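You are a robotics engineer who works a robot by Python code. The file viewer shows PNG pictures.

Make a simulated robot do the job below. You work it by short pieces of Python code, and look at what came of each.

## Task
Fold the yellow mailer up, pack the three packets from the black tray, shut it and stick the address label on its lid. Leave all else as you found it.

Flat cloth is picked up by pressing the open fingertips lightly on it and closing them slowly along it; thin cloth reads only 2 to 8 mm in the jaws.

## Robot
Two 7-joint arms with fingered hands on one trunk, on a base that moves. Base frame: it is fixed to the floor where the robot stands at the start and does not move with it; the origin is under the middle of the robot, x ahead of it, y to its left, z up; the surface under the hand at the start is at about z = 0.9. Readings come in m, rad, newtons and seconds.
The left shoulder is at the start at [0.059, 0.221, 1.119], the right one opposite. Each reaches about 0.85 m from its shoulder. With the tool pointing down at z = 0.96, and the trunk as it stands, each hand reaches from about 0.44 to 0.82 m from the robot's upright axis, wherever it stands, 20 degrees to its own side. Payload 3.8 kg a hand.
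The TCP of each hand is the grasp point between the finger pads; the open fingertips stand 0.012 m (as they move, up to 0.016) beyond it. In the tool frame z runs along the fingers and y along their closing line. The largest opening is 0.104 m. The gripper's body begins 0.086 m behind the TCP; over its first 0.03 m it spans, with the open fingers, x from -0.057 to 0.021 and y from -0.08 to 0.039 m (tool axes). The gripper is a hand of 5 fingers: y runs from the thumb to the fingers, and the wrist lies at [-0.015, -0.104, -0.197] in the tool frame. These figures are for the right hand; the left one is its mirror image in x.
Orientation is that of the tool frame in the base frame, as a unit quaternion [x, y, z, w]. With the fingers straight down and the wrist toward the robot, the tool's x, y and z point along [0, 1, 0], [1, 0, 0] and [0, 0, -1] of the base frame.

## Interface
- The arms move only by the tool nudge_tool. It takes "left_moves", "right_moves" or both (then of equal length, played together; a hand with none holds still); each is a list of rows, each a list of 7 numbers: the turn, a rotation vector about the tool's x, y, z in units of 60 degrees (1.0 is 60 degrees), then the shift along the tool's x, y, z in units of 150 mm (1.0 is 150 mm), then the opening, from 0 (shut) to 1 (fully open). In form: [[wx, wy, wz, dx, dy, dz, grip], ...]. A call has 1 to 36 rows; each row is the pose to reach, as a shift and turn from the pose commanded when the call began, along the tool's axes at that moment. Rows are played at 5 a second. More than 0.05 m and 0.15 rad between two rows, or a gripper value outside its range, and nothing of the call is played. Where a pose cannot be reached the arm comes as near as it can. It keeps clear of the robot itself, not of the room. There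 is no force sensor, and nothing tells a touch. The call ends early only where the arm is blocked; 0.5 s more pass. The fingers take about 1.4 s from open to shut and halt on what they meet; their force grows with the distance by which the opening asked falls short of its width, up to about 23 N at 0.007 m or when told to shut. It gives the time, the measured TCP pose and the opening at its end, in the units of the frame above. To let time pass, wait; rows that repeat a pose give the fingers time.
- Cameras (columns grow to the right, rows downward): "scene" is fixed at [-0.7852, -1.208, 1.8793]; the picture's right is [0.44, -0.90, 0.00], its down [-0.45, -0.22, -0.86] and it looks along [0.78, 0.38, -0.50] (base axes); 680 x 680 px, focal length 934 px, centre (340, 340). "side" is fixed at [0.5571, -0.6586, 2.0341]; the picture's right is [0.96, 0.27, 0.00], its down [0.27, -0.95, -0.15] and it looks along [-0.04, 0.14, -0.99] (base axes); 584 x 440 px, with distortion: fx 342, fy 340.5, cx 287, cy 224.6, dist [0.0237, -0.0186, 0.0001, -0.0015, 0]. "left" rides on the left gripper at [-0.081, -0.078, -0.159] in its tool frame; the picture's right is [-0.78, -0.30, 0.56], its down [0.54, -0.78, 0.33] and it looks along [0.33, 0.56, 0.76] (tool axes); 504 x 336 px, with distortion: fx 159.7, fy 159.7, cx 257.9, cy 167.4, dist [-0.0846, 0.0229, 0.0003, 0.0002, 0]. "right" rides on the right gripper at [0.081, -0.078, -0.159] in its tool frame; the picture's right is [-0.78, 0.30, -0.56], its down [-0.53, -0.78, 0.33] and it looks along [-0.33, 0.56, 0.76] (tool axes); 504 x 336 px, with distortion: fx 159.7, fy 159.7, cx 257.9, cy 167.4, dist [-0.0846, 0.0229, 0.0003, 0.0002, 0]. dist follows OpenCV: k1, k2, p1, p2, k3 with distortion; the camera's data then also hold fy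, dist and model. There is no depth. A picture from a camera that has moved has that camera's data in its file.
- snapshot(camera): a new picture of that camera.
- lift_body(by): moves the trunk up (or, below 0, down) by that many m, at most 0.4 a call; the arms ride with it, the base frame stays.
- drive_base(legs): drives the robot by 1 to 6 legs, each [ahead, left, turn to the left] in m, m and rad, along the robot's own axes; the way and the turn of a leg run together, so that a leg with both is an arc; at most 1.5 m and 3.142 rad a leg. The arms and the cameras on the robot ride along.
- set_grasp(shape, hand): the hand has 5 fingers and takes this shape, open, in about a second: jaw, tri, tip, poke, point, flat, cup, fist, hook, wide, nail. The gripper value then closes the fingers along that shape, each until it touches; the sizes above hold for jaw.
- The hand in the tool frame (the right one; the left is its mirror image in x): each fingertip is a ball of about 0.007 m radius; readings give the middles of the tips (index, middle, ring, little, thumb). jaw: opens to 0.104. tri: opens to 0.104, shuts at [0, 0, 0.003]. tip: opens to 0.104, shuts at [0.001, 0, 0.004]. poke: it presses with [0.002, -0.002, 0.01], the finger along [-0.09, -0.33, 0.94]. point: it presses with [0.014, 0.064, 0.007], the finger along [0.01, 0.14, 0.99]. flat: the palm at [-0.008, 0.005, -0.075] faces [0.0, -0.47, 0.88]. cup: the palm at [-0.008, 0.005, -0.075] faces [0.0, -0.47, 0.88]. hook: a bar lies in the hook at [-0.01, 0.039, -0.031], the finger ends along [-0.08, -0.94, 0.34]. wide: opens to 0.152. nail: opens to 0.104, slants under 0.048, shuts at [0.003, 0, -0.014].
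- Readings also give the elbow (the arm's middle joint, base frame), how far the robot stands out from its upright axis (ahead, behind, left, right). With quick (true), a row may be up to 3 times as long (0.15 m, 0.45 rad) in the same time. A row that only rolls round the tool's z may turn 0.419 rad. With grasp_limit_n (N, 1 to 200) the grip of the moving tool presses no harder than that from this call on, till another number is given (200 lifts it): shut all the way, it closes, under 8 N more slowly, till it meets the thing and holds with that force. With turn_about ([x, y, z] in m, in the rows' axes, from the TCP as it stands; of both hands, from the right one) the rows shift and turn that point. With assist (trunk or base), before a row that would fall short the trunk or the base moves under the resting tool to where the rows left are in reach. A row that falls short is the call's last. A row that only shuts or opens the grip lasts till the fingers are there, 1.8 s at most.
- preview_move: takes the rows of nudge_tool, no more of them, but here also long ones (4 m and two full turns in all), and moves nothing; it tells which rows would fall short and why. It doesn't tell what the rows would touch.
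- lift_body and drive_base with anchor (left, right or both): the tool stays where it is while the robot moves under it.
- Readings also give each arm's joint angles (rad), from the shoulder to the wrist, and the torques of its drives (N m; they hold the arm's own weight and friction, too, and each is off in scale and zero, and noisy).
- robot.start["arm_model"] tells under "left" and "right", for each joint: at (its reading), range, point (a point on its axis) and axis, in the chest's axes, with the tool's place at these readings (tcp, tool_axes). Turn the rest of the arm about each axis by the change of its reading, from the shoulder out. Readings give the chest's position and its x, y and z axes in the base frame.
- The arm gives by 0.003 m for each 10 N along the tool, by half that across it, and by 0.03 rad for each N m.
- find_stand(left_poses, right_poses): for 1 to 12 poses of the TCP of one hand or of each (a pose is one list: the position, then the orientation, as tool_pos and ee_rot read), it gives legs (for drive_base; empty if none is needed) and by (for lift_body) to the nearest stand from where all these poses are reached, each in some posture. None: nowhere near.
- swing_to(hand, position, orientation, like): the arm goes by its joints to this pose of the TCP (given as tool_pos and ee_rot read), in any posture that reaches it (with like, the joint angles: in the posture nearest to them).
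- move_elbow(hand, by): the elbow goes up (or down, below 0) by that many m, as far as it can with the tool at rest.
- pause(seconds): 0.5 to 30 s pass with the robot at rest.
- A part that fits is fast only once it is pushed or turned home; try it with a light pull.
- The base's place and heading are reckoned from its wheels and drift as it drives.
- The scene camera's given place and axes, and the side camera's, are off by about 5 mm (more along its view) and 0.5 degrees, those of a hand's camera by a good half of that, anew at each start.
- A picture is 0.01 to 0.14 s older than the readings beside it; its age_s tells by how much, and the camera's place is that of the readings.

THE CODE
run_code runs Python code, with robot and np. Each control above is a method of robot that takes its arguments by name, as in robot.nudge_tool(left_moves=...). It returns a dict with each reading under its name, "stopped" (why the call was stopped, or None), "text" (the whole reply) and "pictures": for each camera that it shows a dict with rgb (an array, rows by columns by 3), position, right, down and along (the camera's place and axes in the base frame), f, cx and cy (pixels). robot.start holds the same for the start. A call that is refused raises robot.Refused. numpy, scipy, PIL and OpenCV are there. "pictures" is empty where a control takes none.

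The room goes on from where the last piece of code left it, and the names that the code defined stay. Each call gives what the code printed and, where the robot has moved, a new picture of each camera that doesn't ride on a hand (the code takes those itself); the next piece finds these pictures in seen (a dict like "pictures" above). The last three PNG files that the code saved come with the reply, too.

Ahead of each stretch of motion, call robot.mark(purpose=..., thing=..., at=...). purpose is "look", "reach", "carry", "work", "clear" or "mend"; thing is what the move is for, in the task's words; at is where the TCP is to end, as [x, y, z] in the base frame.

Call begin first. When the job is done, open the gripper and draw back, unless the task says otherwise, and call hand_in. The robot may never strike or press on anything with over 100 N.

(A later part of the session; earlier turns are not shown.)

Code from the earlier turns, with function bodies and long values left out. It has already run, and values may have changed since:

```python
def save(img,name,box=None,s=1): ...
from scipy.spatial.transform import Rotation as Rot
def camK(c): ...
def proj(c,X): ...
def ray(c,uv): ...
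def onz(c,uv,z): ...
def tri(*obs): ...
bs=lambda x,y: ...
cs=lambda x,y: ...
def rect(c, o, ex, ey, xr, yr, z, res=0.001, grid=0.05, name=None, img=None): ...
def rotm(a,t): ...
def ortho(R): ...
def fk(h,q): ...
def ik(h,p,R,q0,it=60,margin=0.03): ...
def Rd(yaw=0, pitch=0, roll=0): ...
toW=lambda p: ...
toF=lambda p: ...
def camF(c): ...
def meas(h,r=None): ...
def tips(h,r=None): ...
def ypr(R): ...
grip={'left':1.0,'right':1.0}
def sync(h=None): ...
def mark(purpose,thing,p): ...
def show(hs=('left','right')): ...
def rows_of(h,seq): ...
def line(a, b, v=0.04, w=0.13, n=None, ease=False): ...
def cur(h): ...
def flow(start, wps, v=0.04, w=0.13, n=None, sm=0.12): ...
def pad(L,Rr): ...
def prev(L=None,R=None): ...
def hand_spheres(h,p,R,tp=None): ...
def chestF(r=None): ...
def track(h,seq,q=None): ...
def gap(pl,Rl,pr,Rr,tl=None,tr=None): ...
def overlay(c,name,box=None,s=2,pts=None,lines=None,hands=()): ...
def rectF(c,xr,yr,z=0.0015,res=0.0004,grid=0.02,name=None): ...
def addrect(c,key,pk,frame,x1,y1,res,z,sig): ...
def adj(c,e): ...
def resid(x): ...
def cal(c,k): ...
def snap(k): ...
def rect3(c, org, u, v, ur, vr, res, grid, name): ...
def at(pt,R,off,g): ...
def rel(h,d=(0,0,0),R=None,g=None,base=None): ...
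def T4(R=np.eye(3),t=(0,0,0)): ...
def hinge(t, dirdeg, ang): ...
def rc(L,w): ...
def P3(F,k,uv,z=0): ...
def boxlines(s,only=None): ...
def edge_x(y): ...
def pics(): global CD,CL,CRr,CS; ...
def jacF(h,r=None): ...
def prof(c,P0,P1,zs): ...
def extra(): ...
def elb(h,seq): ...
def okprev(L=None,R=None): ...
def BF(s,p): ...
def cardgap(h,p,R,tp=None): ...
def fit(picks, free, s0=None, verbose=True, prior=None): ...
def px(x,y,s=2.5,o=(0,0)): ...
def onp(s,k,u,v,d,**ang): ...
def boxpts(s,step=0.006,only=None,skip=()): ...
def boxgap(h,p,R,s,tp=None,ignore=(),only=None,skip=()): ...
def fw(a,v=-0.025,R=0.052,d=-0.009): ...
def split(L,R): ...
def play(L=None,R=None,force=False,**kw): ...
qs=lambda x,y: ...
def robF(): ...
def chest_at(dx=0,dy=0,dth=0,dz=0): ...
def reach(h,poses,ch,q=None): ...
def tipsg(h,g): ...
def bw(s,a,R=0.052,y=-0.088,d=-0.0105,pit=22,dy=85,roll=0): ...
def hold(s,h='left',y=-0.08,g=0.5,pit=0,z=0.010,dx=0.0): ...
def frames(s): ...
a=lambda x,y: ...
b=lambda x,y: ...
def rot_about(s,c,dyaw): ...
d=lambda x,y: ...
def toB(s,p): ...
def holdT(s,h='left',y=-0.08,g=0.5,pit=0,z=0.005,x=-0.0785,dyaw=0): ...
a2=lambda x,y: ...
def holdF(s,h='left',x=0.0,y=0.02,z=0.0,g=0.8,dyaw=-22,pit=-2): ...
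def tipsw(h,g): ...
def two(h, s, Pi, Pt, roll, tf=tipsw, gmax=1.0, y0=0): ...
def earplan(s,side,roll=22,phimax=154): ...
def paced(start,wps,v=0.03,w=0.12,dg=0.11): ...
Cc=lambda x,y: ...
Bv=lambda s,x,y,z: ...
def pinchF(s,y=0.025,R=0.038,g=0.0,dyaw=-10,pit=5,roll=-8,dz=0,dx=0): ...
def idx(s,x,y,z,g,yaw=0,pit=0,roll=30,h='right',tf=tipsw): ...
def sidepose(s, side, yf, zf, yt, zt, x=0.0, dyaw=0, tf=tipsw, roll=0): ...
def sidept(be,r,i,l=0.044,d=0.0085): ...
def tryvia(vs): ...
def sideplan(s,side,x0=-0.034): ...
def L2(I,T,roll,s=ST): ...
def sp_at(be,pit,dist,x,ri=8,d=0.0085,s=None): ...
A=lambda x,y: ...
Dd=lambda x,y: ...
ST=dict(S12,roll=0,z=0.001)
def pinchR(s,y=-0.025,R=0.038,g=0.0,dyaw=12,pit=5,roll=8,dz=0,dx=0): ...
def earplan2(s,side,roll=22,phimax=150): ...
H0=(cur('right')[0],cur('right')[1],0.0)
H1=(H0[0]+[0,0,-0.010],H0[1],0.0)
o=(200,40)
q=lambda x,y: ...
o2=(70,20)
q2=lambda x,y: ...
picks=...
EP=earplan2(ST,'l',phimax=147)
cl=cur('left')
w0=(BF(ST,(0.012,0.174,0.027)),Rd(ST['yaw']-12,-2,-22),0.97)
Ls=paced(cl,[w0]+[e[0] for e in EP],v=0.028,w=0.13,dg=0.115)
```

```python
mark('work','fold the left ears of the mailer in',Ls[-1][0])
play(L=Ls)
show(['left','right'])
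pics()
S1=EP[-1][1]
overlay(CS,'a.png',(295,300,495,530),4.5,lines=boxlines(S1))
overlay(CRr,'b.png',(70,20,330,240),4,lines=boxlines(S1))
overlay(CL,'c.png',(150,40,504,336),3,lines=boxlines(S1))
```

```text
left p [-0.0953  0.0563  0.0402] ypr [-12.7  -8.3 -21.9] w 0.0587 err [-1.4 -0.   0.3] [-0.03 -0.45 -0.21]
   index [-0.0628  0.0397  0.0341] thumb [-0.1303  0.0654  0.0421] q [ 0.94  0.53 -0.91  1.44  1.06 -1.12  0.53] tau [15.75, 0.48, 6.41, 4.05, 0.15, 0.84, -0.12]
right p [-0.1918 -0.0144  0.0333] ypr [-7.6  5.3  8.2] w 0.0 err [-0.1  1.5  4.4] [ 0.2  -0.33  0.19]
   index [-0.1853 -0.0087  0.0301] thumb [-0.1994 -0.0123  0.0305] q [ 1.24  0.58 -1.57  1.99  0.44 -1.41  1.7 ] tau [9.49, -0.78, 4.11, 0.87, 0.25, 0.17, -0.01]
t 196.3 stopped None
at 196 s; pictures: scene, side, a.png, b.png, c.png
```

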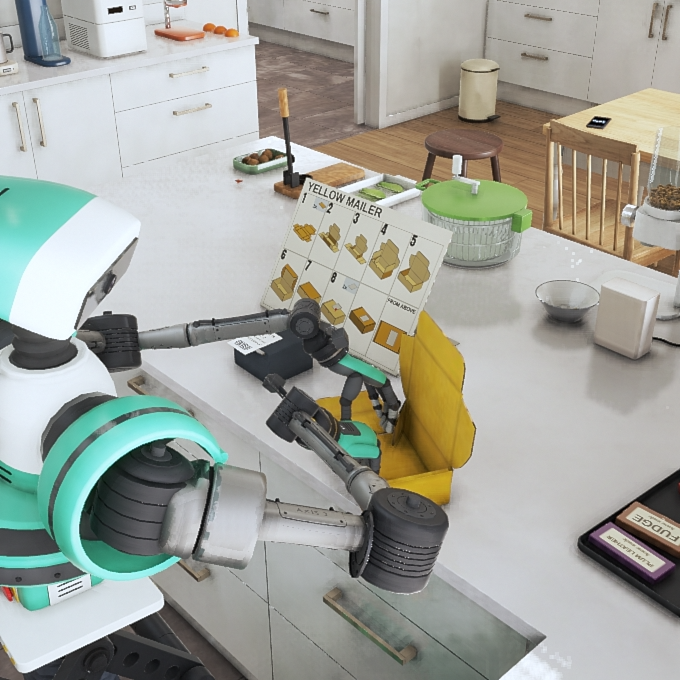

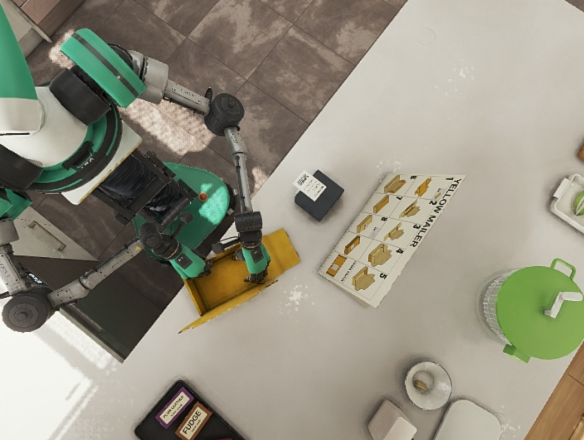

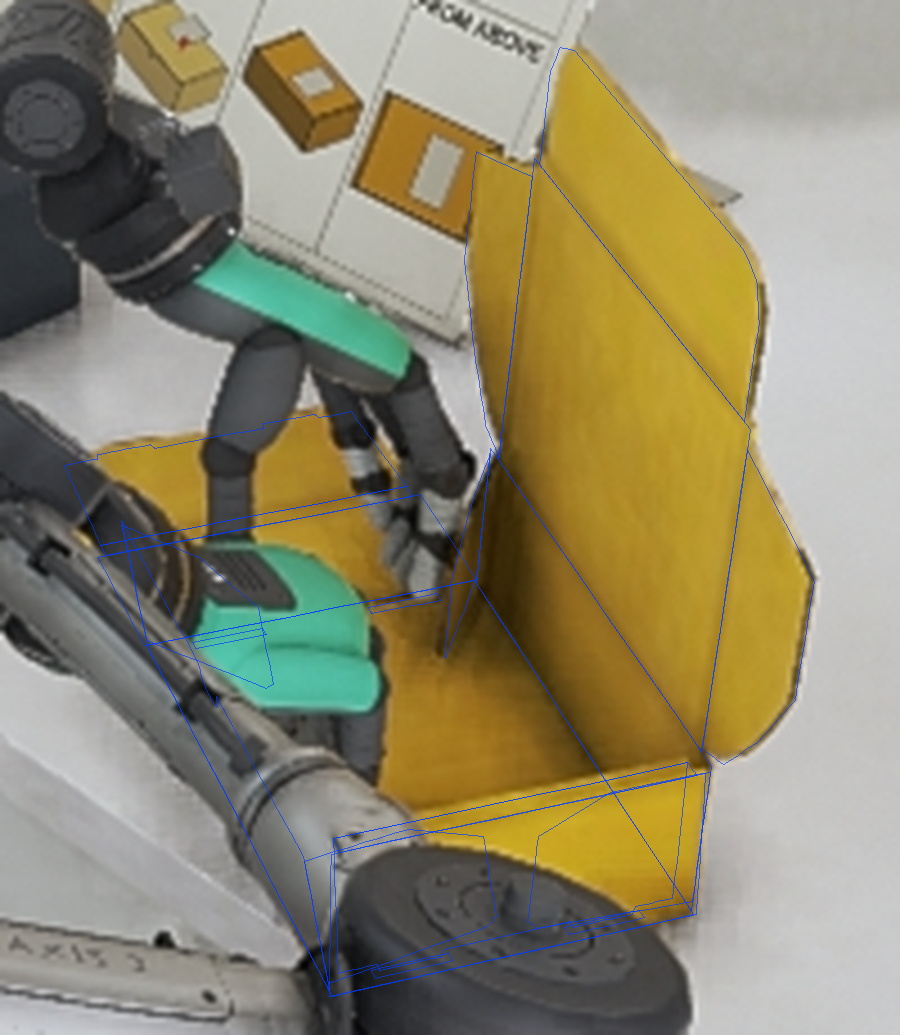

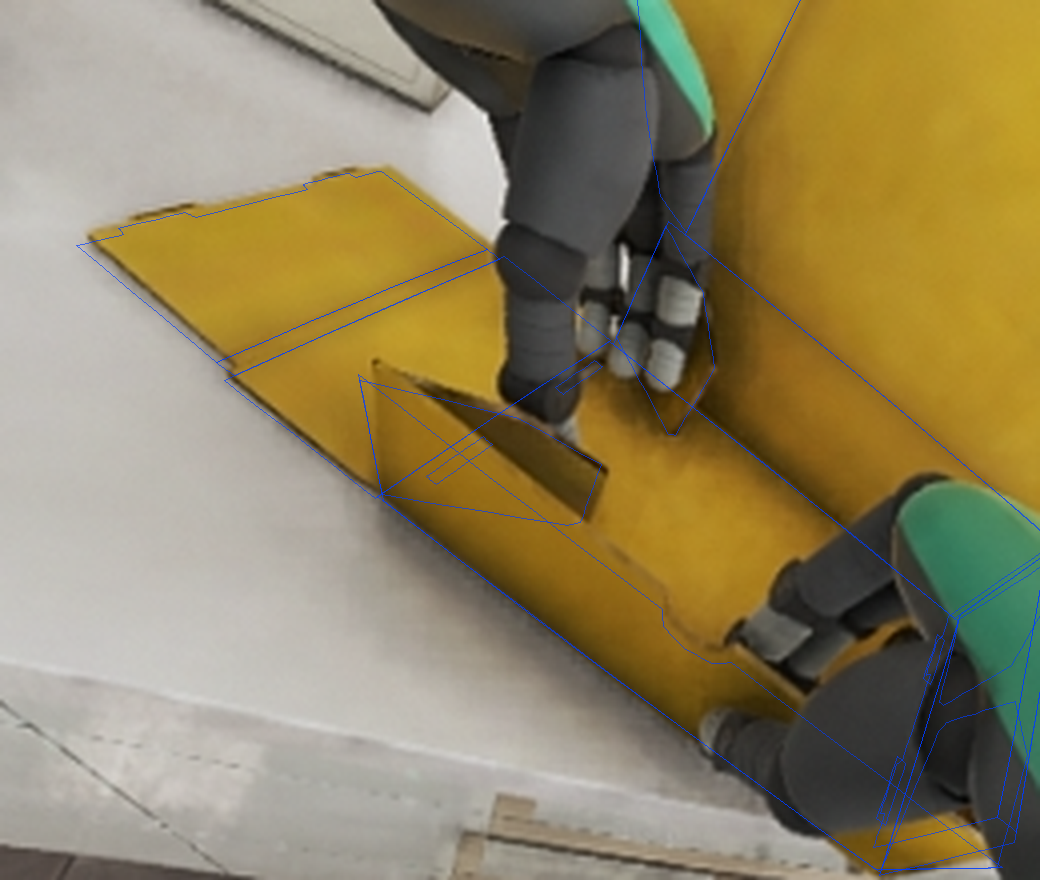

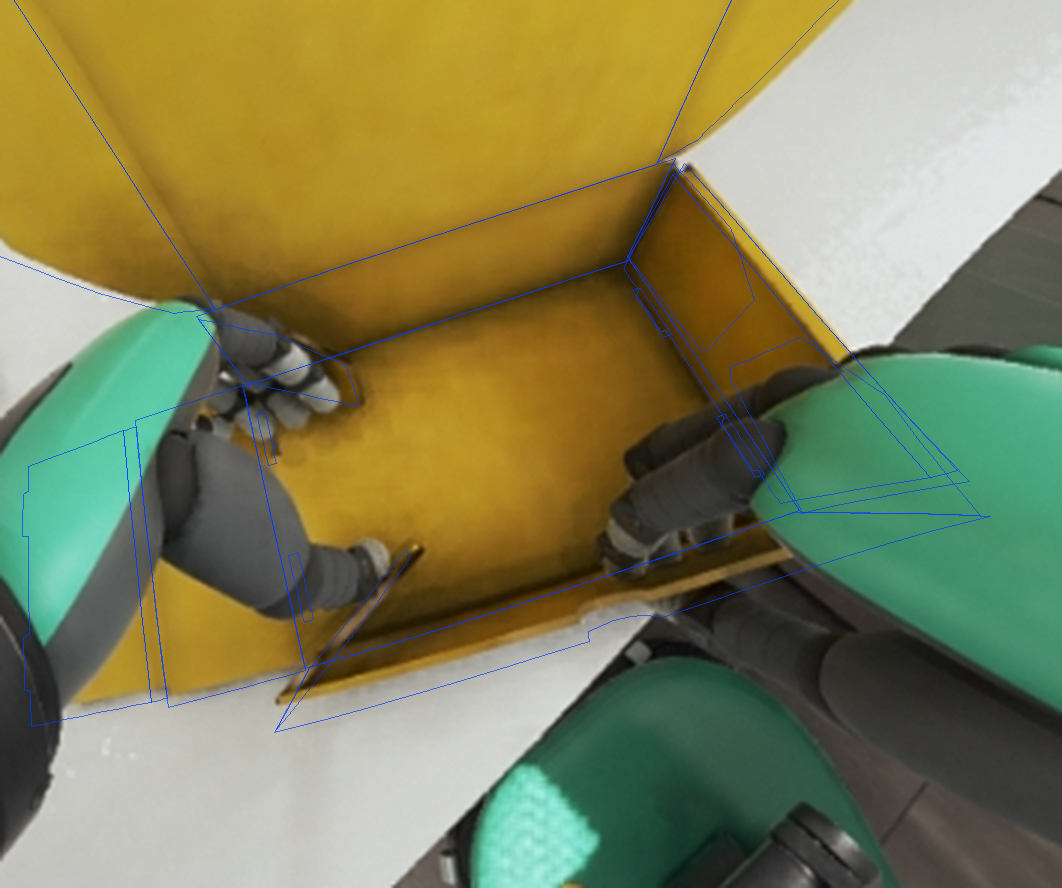

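```python
def countergap(h,p,R,tp):
    C,rr=hand_spheres(h,np.array(p),R,tp)
    dx=(edge_x(C[:,1])-C[:,0])*0.9956;dz=C[:,2]+0.002
    d=np.where((dx>0)&(dz>0),np.hypot(dx,dz),np.maximum(dx,dz))-rr
    return round(float(d.min()),4),int(d.argmin())
print(np.round(robot.start['arm_model']['left']['range'],2).tolist())
Sm=dict(ST,x=-0.09,y=-0.0136,yaw=-31)
print('right ref',[countergap('right',P[0],P[1],tipsw('right',P[2])) for P,s in sideplan(Sm,'r')[:4]])
for yaw,x,y in((42,-0.09,-0.012),(32,-0.12,0.0),(28,-0.135,0.02),(25,-0.145,0.04),(30,-0.13,0.04)):
    S2=dict(ST,x=x,y=y,yaw=yaw,efl=80,ebl=80)
    SP=sideplan(S2,'l');H2=pinchR(S2,-0.03)
    print('---',yaw,x,y,[countergap('left',P[0],P[1],tipsw('left',P[2])) for P,s in SP[:4]],'corner over',[round(edge_x(p[1])-p[0],3) for p in (BF(S2,(-0.0685,0.108,0)),BF(S2,(-0.0685,-0.03,0)))])
    pre=(SP[0][0][0]+[0.06,0,0.06],Rd(yaw-90+10,-5,0),1)
    for r in reach('left',[pre]+[P for P,s in SP],chestF())[::2]:print('   ',r)
    print('   holder',reach('right',[H2],chestF()))
```

```text
[[-1.15, 2.97], [-0.4, 2.57], [-2.57, 2.57], [0.03, 2.51], [-2.86, 2.86], [-2.01, 2.01], [-3.0, 3.0]]
right ref [(0.0448, 28), (0.0293, 34), (0.0123, 34), (0.0353, 28)]
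--- 42 -0.09 -0.012 [(0.0452, 28), (0.0294, 34), (0.0122, 34), (0.0354, 28)] corner over [np.float64(-0.002), np.float64(-0.085)]
    ok  q4 2.32 q5 1.12 q6 -0.90 q7 0.27 el [-0.59  0.5   0.3 ]
    ok  q4 2.25 q5 0.02 q6 -0.14 q7 0.97 el [-0.61  0.51  0.31]
    ok  q4 2.28 q5 0.50 q6 -0.11 q7 0.54 el [-0.61  0.51  0.32]
    ok  q4 2.32 q5 0.82 q6 -0.15 q7 0.35 el [-0.6   0.51  0.32]
    ok  q4 2.18 q5 0.73 q6 -0.16 q7 0.45 el [-0.55  0.49  0.27]
    ok  q4 2.00 q5 0.77 q6 -0.24 q7 0.41 el [-0.5   0.46  0.25]
    ok  q4 1.87 q5 1.07 q6 -0.57 q7 0.28 el [-0.44  0.43  0.27]
    ok  q4 1.82 q5 1.16 q6 -0.73 q7 0.24 el [-0.43  0.41  0.28]
   holder ['ok  q4 1.51 q5 1.80 q6 -0.67 q7 -0.33 el [-0.41 -0.41  0.3 ]']
--- 32 -0.12 0.0 [(0.0363, 28), (0.0192, 34), (0.0064, 34), (0.0343, 28)] corner over [np.float64(0.017), np.float64(-0.045)]
    ok  q4 2.17 q5 1.49 q6 -0.80 q7 -0.25 el [-0.6   0.51  0.32]
    ok  q4 2.07 q5 2.60 q6 -0.24 q7 -1.67 el [-0.62  0.51  0.33]
    ok  q4 2.12 q5 2.57 q6 -0.30 q7 -1.58 el [-0.62  0.51  0.33]
    ok  q4 2.17 q5 2.49 q6 -0.32 q7 -1.38 el [-0.61  0.51  0.33]
    ok  q4 2.08 q5 2.38 q6 -0.28 q7 -1.23 el [-0.56  0.5   0.29]
    ok  q4 1.95 q5 2.10 q6 -0.23 q7 -0.92 el [-0.51  0.47  0.27]
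    ok  q4 1.86 q5 1.58 q6 -0.40 q7 -0.19 el [-0.45  0.44  0.32]
    ok  q4 1.83 q5 1.54 q6 -0.55 q7 -0.11 el [-0.43  0.43  0.33]
   holder ['ok  q4 1.79 q5 1.33 q6 -0.58 q7 0.31 el [-0.43 -0.42  0.31]']
--- 28 -0.135 0.02 [(0.0332, 28), (0.0156, 34), (0.0047, 34), (0.0342, 28)] corner over [np.float64(0.025), np.float64(-0.028)]
    ok  q4 2.08 q5 1.69 q6 -0.79 q7 -0.52 el [-0.61  0.51  0.34]
    ok  q4 1.96 q5 2.71 q6 -0.41 q7 -1.82 el [-0.62  0.51  0.33]
    ok  q4 2.01 q5 2.69 q6 -0.47 q7 -1.74 el [-0.62  0.51  0.34]
    ok  q4 2.08 q5 2.67 q6 -0.48 q7 -1.58 el [-0.62  0.51  0.34]
    ok  q4 2.02 q5 2.60 q6 -0.43 q7 -1.47 el [-0.57  0.5   0.29]
    ok  q4 1.92 q5 2.33 q6 -0.37 q7 -1.20 el [-0.53  0.48  0.27]
    ok  q4 1.86 q5 1.75 q6 -0.49 q7 -0.48 el [-0.47  0.45  0.3 ]
    ok  q4 1.84 q5 1.64 q6 -0.62 q7 -0.34 el [-0.45  0.44  0.31]
   holder ['ok  q4 1.89 q5 1.08 q6 -0.64 q7 0.61 el [-0.42 -0.42  0.3 ]']
--- 25 -0.145 0.04 [(0.0289, 28), (0.0109, 34), (0.0016, 34), (0.0331, 28)] corner over [np.float64(0.029), np.float64(-0.018)]
    ok  q4 1.99 q5 1.84 q6 -0.82 q7 -0.73 el [-0.61  0.51  0.34]
    ok  q4 1.86 q5 2.74 q6 -0.55 q7 -1.88 el [-0.62  0.51  0.33]
    ok  q4 1.92 q5 2.73 q6 -0.61 q7 -1.82 el [-0.62  0.51  0.34]
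    ok  q4 1.99 q5 2.74 q6 -0.62 q7 -1.68 el [-0.62  0.51  0.34]
    ok  q4 1.95 q5 2.67 q6 -0.56 q7 -1.56 el [-0.58  0.5   0.3 ]
    ok  q4 1.88 q5 2.41 q6 -0.50 q7 -1.31 el [-0.54  0.48  0.26]
    ok  q4 1.85 q5 1.82 q6 -0.61 q7 -0.66 el [-0.49  0.46  0.29]
    ok  q4 1.83 q5 1.68 q6 -0.73 q7 -0.50 el [-0.47  0.46  0.29]
   holder ['ok  q4 1.94 q5 0.92 q6 -0.72 q7 0.81 el [-0.42 -0.41  0.29]']
--- 30 -0.13 0.04 [(0.0345, 28), (0.0171, 34), (0.0053, 34), (0.0341, 28)] corner over [np.float64(0.02), np.float64(-0.037)]
    ok  q4 2.09 q5 1.74 q6 -0.74 q7 -0.53 el [-0.62  0.51  0.35]
    ok  q4 1.96 q5 2.79 q6 -0.41 q7 -1.89 el [-0.63  0.51  0.34]
    ok  q4 2.01 q5 2.76 q6 -0.47 q7 -1.80 el [-0.63  0.51  0.34]
    ok  q4 2.08 q5 2.74 q6 -0.48 q7 -1.64 el [-0.62  0.51  0.35]
    ok  q4 2.02 q5 2.72 q6 -0.41 q7 -1.57 el [-0.58  0.5   0.31]
    ok  q4 1.92 q5 2.47 q6 -0.35 q7 -1.30 el [-0.53  0.48  0.28]
    ok  q4 1.87 q5 1.83 q6 -0.43 q7 -0.52 el [-0.47  0.46  0.32]
    ok  q4 1.85 q5 1.71 q6 -0.55 q7 -0.35 el [-0.46  0.45  0.33]
   holder ['ok  q4 1.83 q5 1.12 q6 -0.63 q7 0.56 el [-0.41 -0.41  0.3 ]']
at 196 s; pictures: none, as the robot has not moved
```

```python
ST.update(x=-0.1165,y=-0.0115,yaw=-20.4,front=85,back=87,efl=80,ebl=80)
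S2=dict(ST,x=-0.117,y=0.0,yaw=35)
def boxT(s):return rotm([0,0,1],np.radians(s['yaw'])),np.array([s['x'],s['y'],0])
def carry(P,s0,s1,dz=0,g=None):
    R0_,t0=boxT(s0);R1,t1=boxT(s1);D=R1@R0_.T
    return (t1+D@(P[0]-t0)+[0,0,dz],D@P[1],P[2] if g is None else g)
def lerpS(a,b,t):return dict(a,**{k:a[k]+(b[k]-a[k])*t for k in('x','y','yaw')})
cl=cur('left');cr=cur('right')
SP=sideplan(S2,'l',-0.036)
# left path in the box's frame (expressed with the box at its start), then carried along
e1=(BF(ST,(0,0.088,0.048)),Rd(ST['yaw']+8,-9,-22),0.24)
e2=(BF(ST,(-0.004,0.118,0.07)),Rd(ST['yaw']+4,-8,-21),0.2)
e3=(BF(ST,(-0.015,0.17,0.088)),Rd(ST['yaw']-10,-6,-17),0.25)
L1=paced(cl,[e1,e2,e3],v=0.035,w=0.14,dg=0.12)
Pend=(SP[0][0][0]+[0,0,0.018],Rd(S2['yaw']-90+6,4,0),1.0)
n=10;ts=(1-np.cos(np.pi*np.arange(1,n+1)/n))/2*0.6+0.4*np.arange(1,n+1)/n
mid=(np.array([-0.20,0.225,0.085]),Rd(-40,-5,-8),0.62)
L2_=flow(L1[-1],[mid,Pend],n=n,sm=0.1)
R2=[carry(cr,ST,lerpS(ST,S2,t),dz=0.004*min(1,(i+1)/1.0,(n-1-i)/1.0)) for i,t in enumerate(ts)]
Ls=L1+L2_;Rs=[cr]*len(L1)+R2
prev=cr
for i,(A,B_) in enumerate(zip(Ls,Rs)):
    s=ST if i<len(L1) else lerpS(ST,S2,ts[i-len(L1)])
    tp=tipsw('left',A[2])
    print(i,A[0].round(3),ypr(A[1]).round(0),round(A[2],2),boxgap('left',A[0],A[1],s,tp),gap(A[0],A[1],B_[0],B_[1],tp,tipsw('right',0)),B_[0].round(3),round(Rot.from_matrix(prev[1].T@B_[1]).magnitude(),3));prev=B_
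print(elb('left',Ls),elb('right',Rs))
full=Ls+[P for P,s in SP]
print(okprev(full,Rs+[Rs[-1]]*len(SP)))
for P,s in SP:print(gap(P[0],P[1],Rs[-1][0],Rs[-1][1],tipsw('left',P[2]),tipsw('right',0)),boxgap('left',P[0],P[1],s,tipsw('left',P[2]),skip=('sl','rl','il','ebl','efl')),countergap('left',P[0],P[1],tipsw('left',P[2])))
```

```text
0 [-0.09   0.064  0.044] [-12.  -9. -22.] 0.33 (-0.0058, 27, 'ebl') (0.0828, (40, 14)) [-0.192 -0.016  0.029] 0.0
1 [-0.086  0.071  0.048] [-12.  -9. -22.] 0.24 (-0.0073, 28, 'ebl') (0.0926, (3, 3)) [-0.192 -0.016  0.029] 0.0
2 [-0.079  0.1    0.07 ] [-16.  -8. -21.] 0.2 (0.0026, 40, 'efl') (0.1098, (3, 3)) [-0.192 -0.016  0.029] 0.0
3 [-0.075  0.127  0.079] [-23.  -7. -19.] 0.22 (0.0196, 16, 'ebl') (0.1228, (3, 3)) [-0.192 -0.016  0.029] 0.0
4 [-0.071  0.153  0.088] [-30.  -6. -17.] 0.25 (0.035, 12, 'dl') (0.1399, (3, 3)) [-0.192 -0.016  0.029] 0.0
5 [-0.082  0.159  0.088] [-31.  -6. -16.] 0.28 (0.0369, 12, 'dl') (0.1395, (3, 3)) [-0.191 -0.019  0.033] 0.053
6 [-0.112  0.176  0.087] [-33.  -6. -14.] 0.37 (0.0456, 16, 'efl') (0.1394, (3, 3)) [-0.191 -0.024  0.033] 0.08
7 [-0.146  0.195  0.086] [-36.  -5. -12.] 0.46 (0.0519, 16, 'efl') (0.1508, (3, 3)) [-0.189 -0.031  0.033] 0.103
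8 [-0.18   0.213  0.085] [-39.  -5.  -9.] 0.56 (0.0635, 16, 'efl') (0.1748, (3, 3)) [-0.186 -0.038  0.033] 0.12
9 [-0.214  0.226  0.076] [-41.  -4.  -7.] 0.65 (0.0584, 22, 'il') (0.2014, (15, 13)) [-0.181 -0.045  0.033] 0.128
10 [-0.248  0.232  0.059] [-43.  -2.  -6.] 0.74 (0.0447, 22, 'il') (0.2111, (15, 13)) [-0.176 -0.051  0.033] 0.128
11 [-0.283  0.237  0.04 ] [-45.  -0.  -4.] 0.82 (0.0321, 22, 'il') (0.2248, (15, 14)) [-0.17  -0.056  0.033] 0.12
12 [-0.317  0.243  0.021] [-47.   2.  -2.] 0.9 (0.0215, 22, 'il') (0.2422, (15, 14)) [-0.164 -0.06   0.033] 0.103
13 [-0.347  0.247  0.005] [-48.   3.  -1.] 0.97 (0.0172, 22, 'il') (0.2601, (16, 15)) [-0.159 -0.063  0.033] 0.08
14 [-0.358  0.249 -0.001] [-49.   4.   0.] 1.0 (0.0195, 16, 'il') (0.268, (16, 15)) [-0.156 -0.064  0.029] 0.053
('ikerr 0.0002', 'elbow', array([-0.418,  0.345,  0.198]), 'q4', np.float64(1.25), np.float64(2.35), 'q6', np.float64(-1.26)) ('ikerr 0.0001', 'elbow', array([-0.396, -0.358,  0.247]), 'q4', np.float64(1.71), np.float64(2.01), 'q6', np.float64(-1.4))
True
(0.271, (16, 15)) (0.1463, 16, 'base') (0.0465, 28)
(0.2638, (16, 16)) (0.1365, 16, 'base') (0.03, 34)
(0.2366, (16, 16)) (0.1091, 22, 'base') (0.0158, 34)
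(0.2248, (22, 14)) (0.1053, 22, 'base') (0.0389, 28)
(0.2094, (22, 13)) (0.0928, 16, 'front') (0.0639, 28)
(0.187, (22, 12)) (0.0748, 34, 'dl') (0.0855, 22)
(0.1583, (16, 11)) (0.055, 34, 'dl') (0.0686, 40)
(0.1275, (16, 11)) (0.0434, 31, 'dl') (0.0551, 40)
(0.1014, (16, 11)) (0.0338, 9, 'dl') (0.0552, 40)
(0.0817, (16, 11)) (0.0282, 9, 'dl') (0.053, 40)
(0.0686, (15, 12)) (0.0254, 9, 'dl') (0.0451, 40)
(0.0641, (14, 12)) (0.0244, 9, 'lid') (0.038, 40)
(0.066, (13, 12)) (0.0238, 9, 'lid') (0.033, 40)
(0.0757, (12, 12)) (0.0236, 9, 'lid') (0.0291, 40)
at 196 s; pictures: scene, side
```

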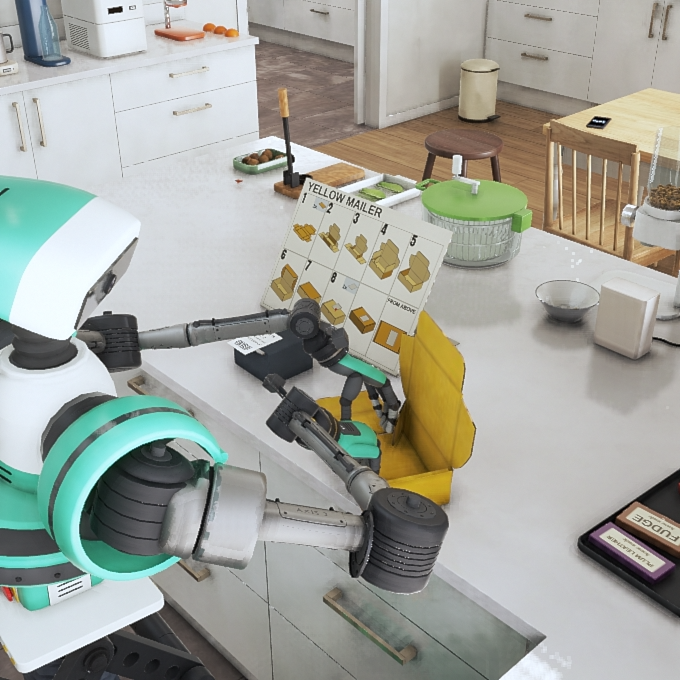

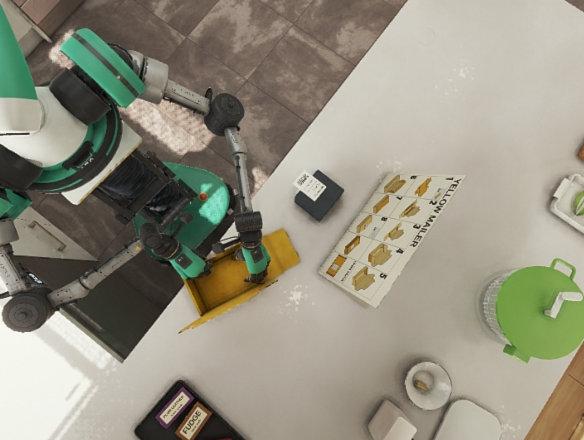

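```python
mark('clear','left ears of the mailer',L1[-1][0])
R2=[carry(cr,ST,lerpS(ST,S2,t),dz=0.002 if i<n-1 else -0.002) for i,t in enumerate(ts)]
mark('carry','turn the mailer so its left side panel overhangs the counter edge',R2[-1][0])
play(L1+L2_,[cr]*len(L1)+R2)
show(['left','right'])
pics()
overlay(CS,'a.png',(260,290,520,520),4,lines=boxlines(S2))
overlay(CRr,'b.png',None,2,lines=boxlines(S2))
overlay(CL,'c.png',None,2,lines=boxlines(S2))
```

```text
left p [-0.3588  0.2482 -0.0034] ypr [-49.    4.4   0.2] w 0.1506 err [-1.3 -0.4 -2.5] [-0.16 -0.46  0.01]
   index [-0.3104  0.1836  0.0171] thumb [-0.4141  0.3116  0.0044] q [ 0.27  1.8  -0.92  2.36  1.43 -0.21 -0.28] tau [5.34, 8.58, 5.15, 1.4, 0.1, 0.82, -0.06]
right p [-0.157  -0.0617  0.0319] ypr [47.7  5.3  8.1] w 0.0 err [-0.9  2.7  5. ] [ 0.29 -0.15  0.06]
   index [-0.1562 -0.0505  0.0305] thumb [-0.1659 -0.0632  0.0306] q [ 1.44  0.82 -1.71  1.73  1.46 -0.57  0.13] tau [10.66, 1.3, 4.36, -2.34, -1.02, -0.09, -0.41]
t 200.3 stopped None
at 200 s; pictures: scene, side, a.png, b.png, c.png
```

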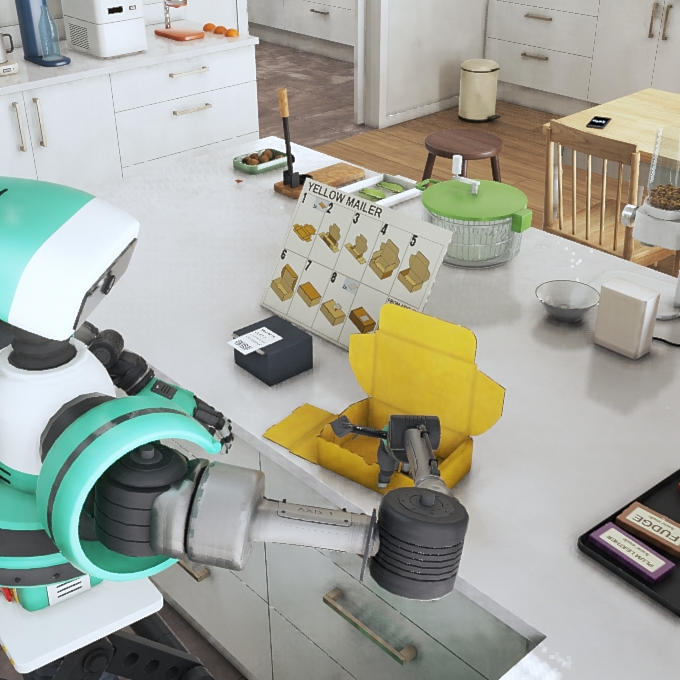

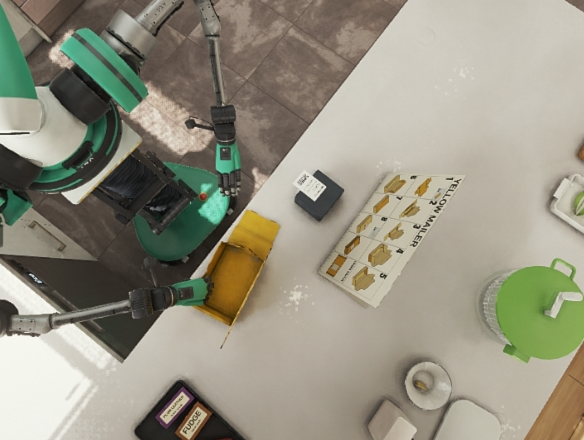

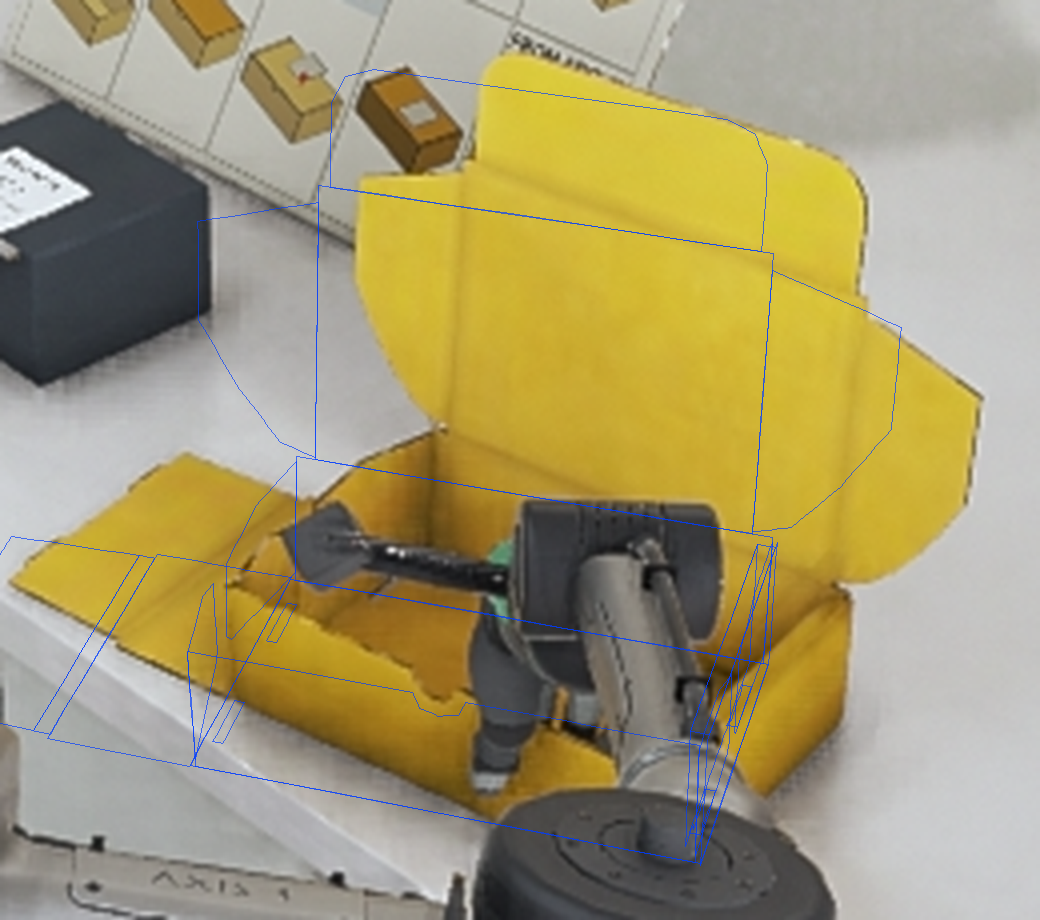

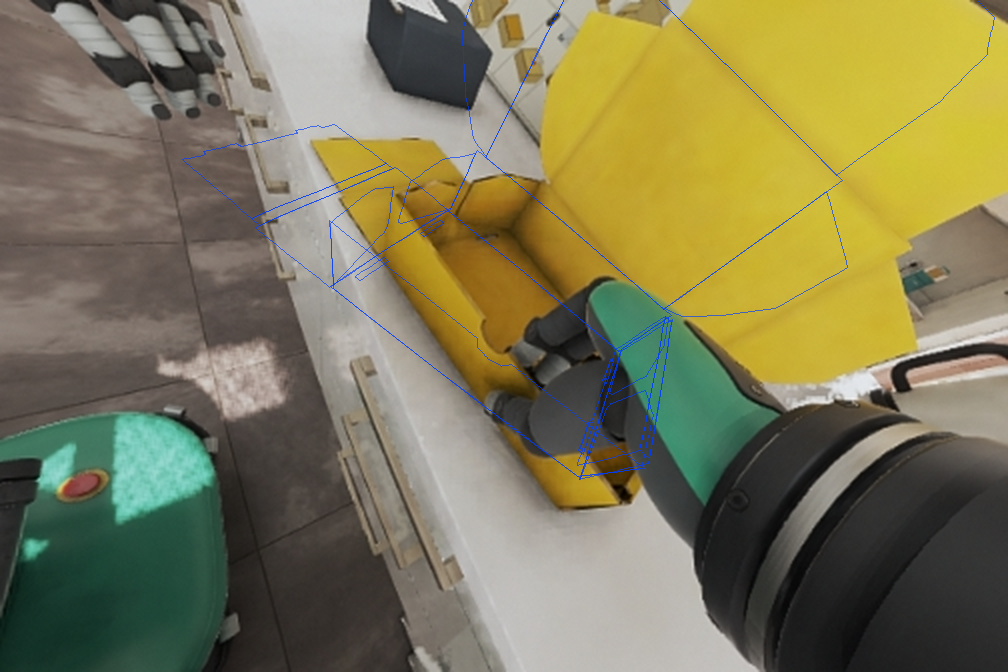

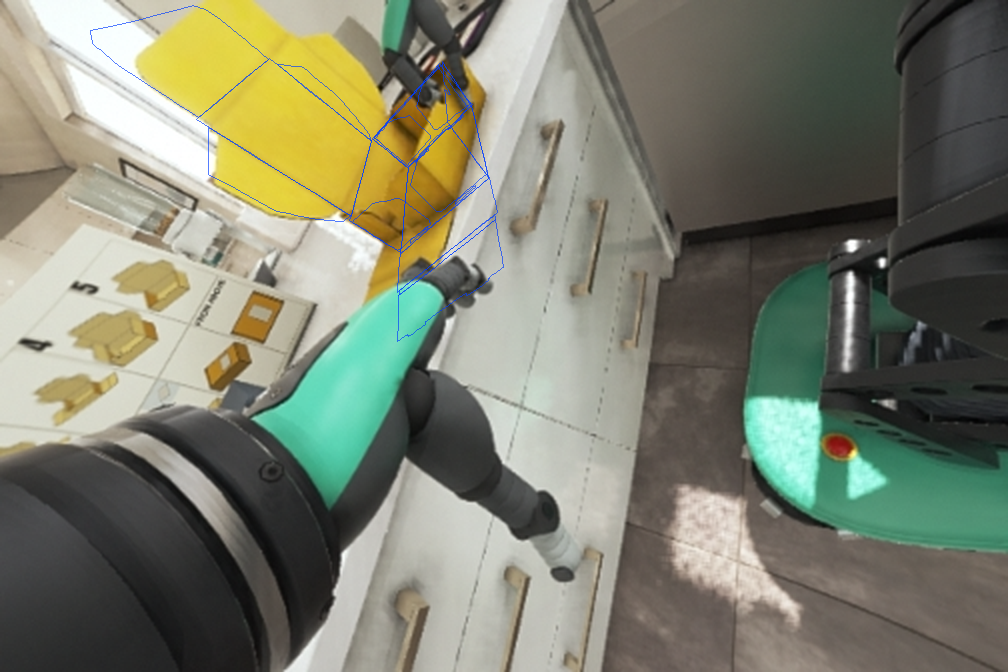

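```python
q=lambda x,y:px(x,y,4,(260,290))
picks=[(CS,'il',(0.0603,0.0635),q(10,582)),(CS,'il',(0.0603,-0.0635),q(186,453)),(CS,'back',(0.064,0.1057),q(436,430)),(CS,'dr',(0.054,0.108),q(982,397)),(CS,'dl',(0.054,-0.108),q(360,178)),(CS,'base',(0.0685,-0.108),q(843,722)),(CS,'front',(0.0635,-0.1057),q(228,585)),
 (CRr,'il',(0.0603,0.0635),b(311,140)),(CRr,'il',(0.0603,-0.0635),b(433,142)),(CRr,'base',(-0.0685,-0.108),b(560,508)),(CRr,'back',(0.064,0.1057),b(543,181)),(CRr,'dl',(0.054,-0.108),b(590,13))]
ST.update(fit(picks,['x','y','yaw','front','back'],s0=dict(S2,yaw=15)))
overlay(CS,'a.png',(260,290,520,520),4,lines=boxlines(ST))
overlay(CRr,'b.png',(140,40,340,270),4.5,lines=boxlines(ST))
overlay(CD,'c.png',(175,195,300,355),6,lines=boxlines(ST))
print([toB(ST,t).round(4) for t in tips('right')])
```

```text
{'x': -0.0995, 'y': -0.0128, 'yaw': 15.6435, 'front': 85.6146, 'back': 85.8553} res [1.4 1.3 1.  0.8 0.5 1.  0.5 1.1 0.4 1.6 1.6 1.2]
[array([-0.0648, -0.021 ,  0.0305]), array([-0.064 , -0.0412,  0.028 ]), array([-0.0579, -0.057 ,  0.0286]), array([-0.0453, -0.0679,  0.0375]), array([-0.0776, -0.0306,  0.0306])]
at 200 s; pictures: a.png, b.png, c.png
```

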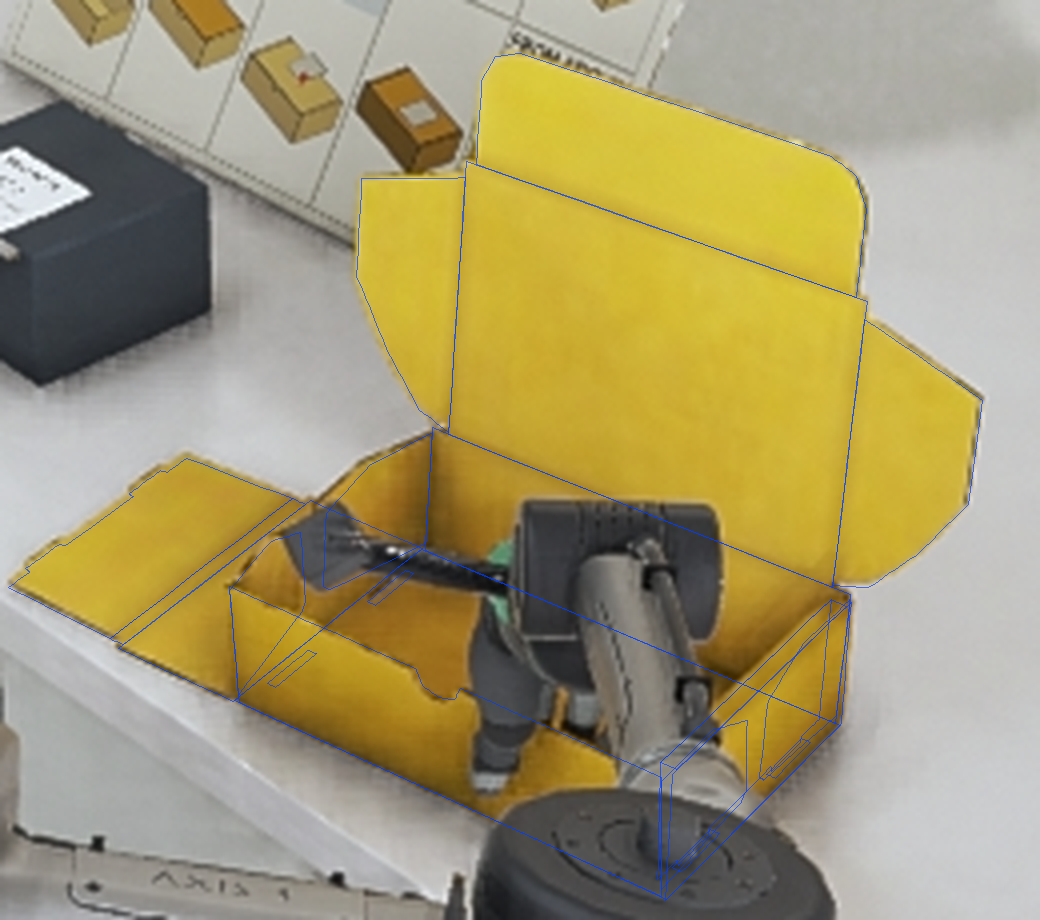

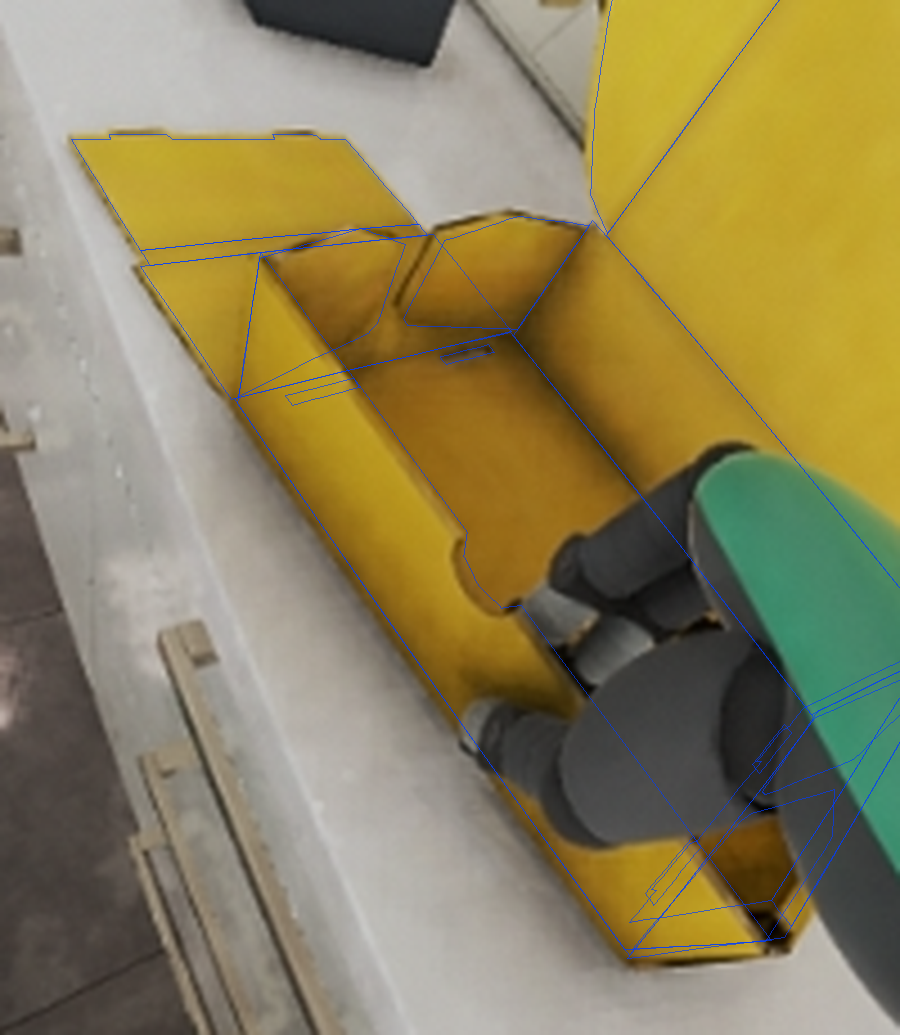

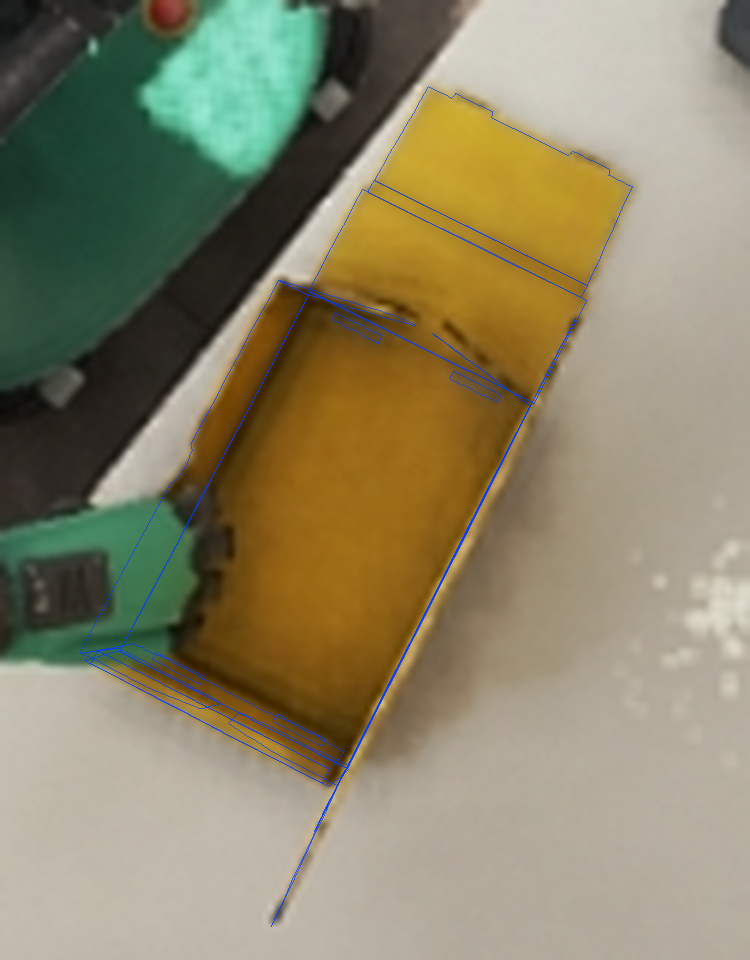

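```python
ST.update(efl=73,ebl=73)
cr=cur('right')
t1=(cr[0]+[0,0,0.0055],cr[1],0.0)
t2=(cr[0]+[-0.001,0.0,0.0055],Rd(59,5,8),0.0)
Rs=[t1]+line(t1,t2,n=3)
mark('carry','turn the mailer so its left side panel overhangs the counter edge',t2[0])
play(R=Rs)
show(['right'])
pics()
overlay(CS,'a.png',(240,290,520,520),4,lines=boxlines(dict(ST,x=-0.117,y=0,yaw=35)))
overlay(CRr,'b.png',None,2,lines=boxlines(dict(ST,x=-0.117,y=0,yaw=35)))
```

```text
right p [-0.158  -0.0637  0.0333] ypr [59.   5.1  7.9] w 0.0 err [-0.9  0.7  0.9] [ 0.04 -0.15  0.03]
   index [-0.1601 -0.0531  0.0315] thumb [-0.1629 -0.0686  0.0309] q [ 1.4   0.79 -1.65  1.63  1.75 -0.66 -0.32] tau [12.96, 0.29, 6.94, 0.27, 0.02, 0.33, -0.1]
t 201.5 stopped None
at 201 s; pictures: scene, side, a.png, b.png
```

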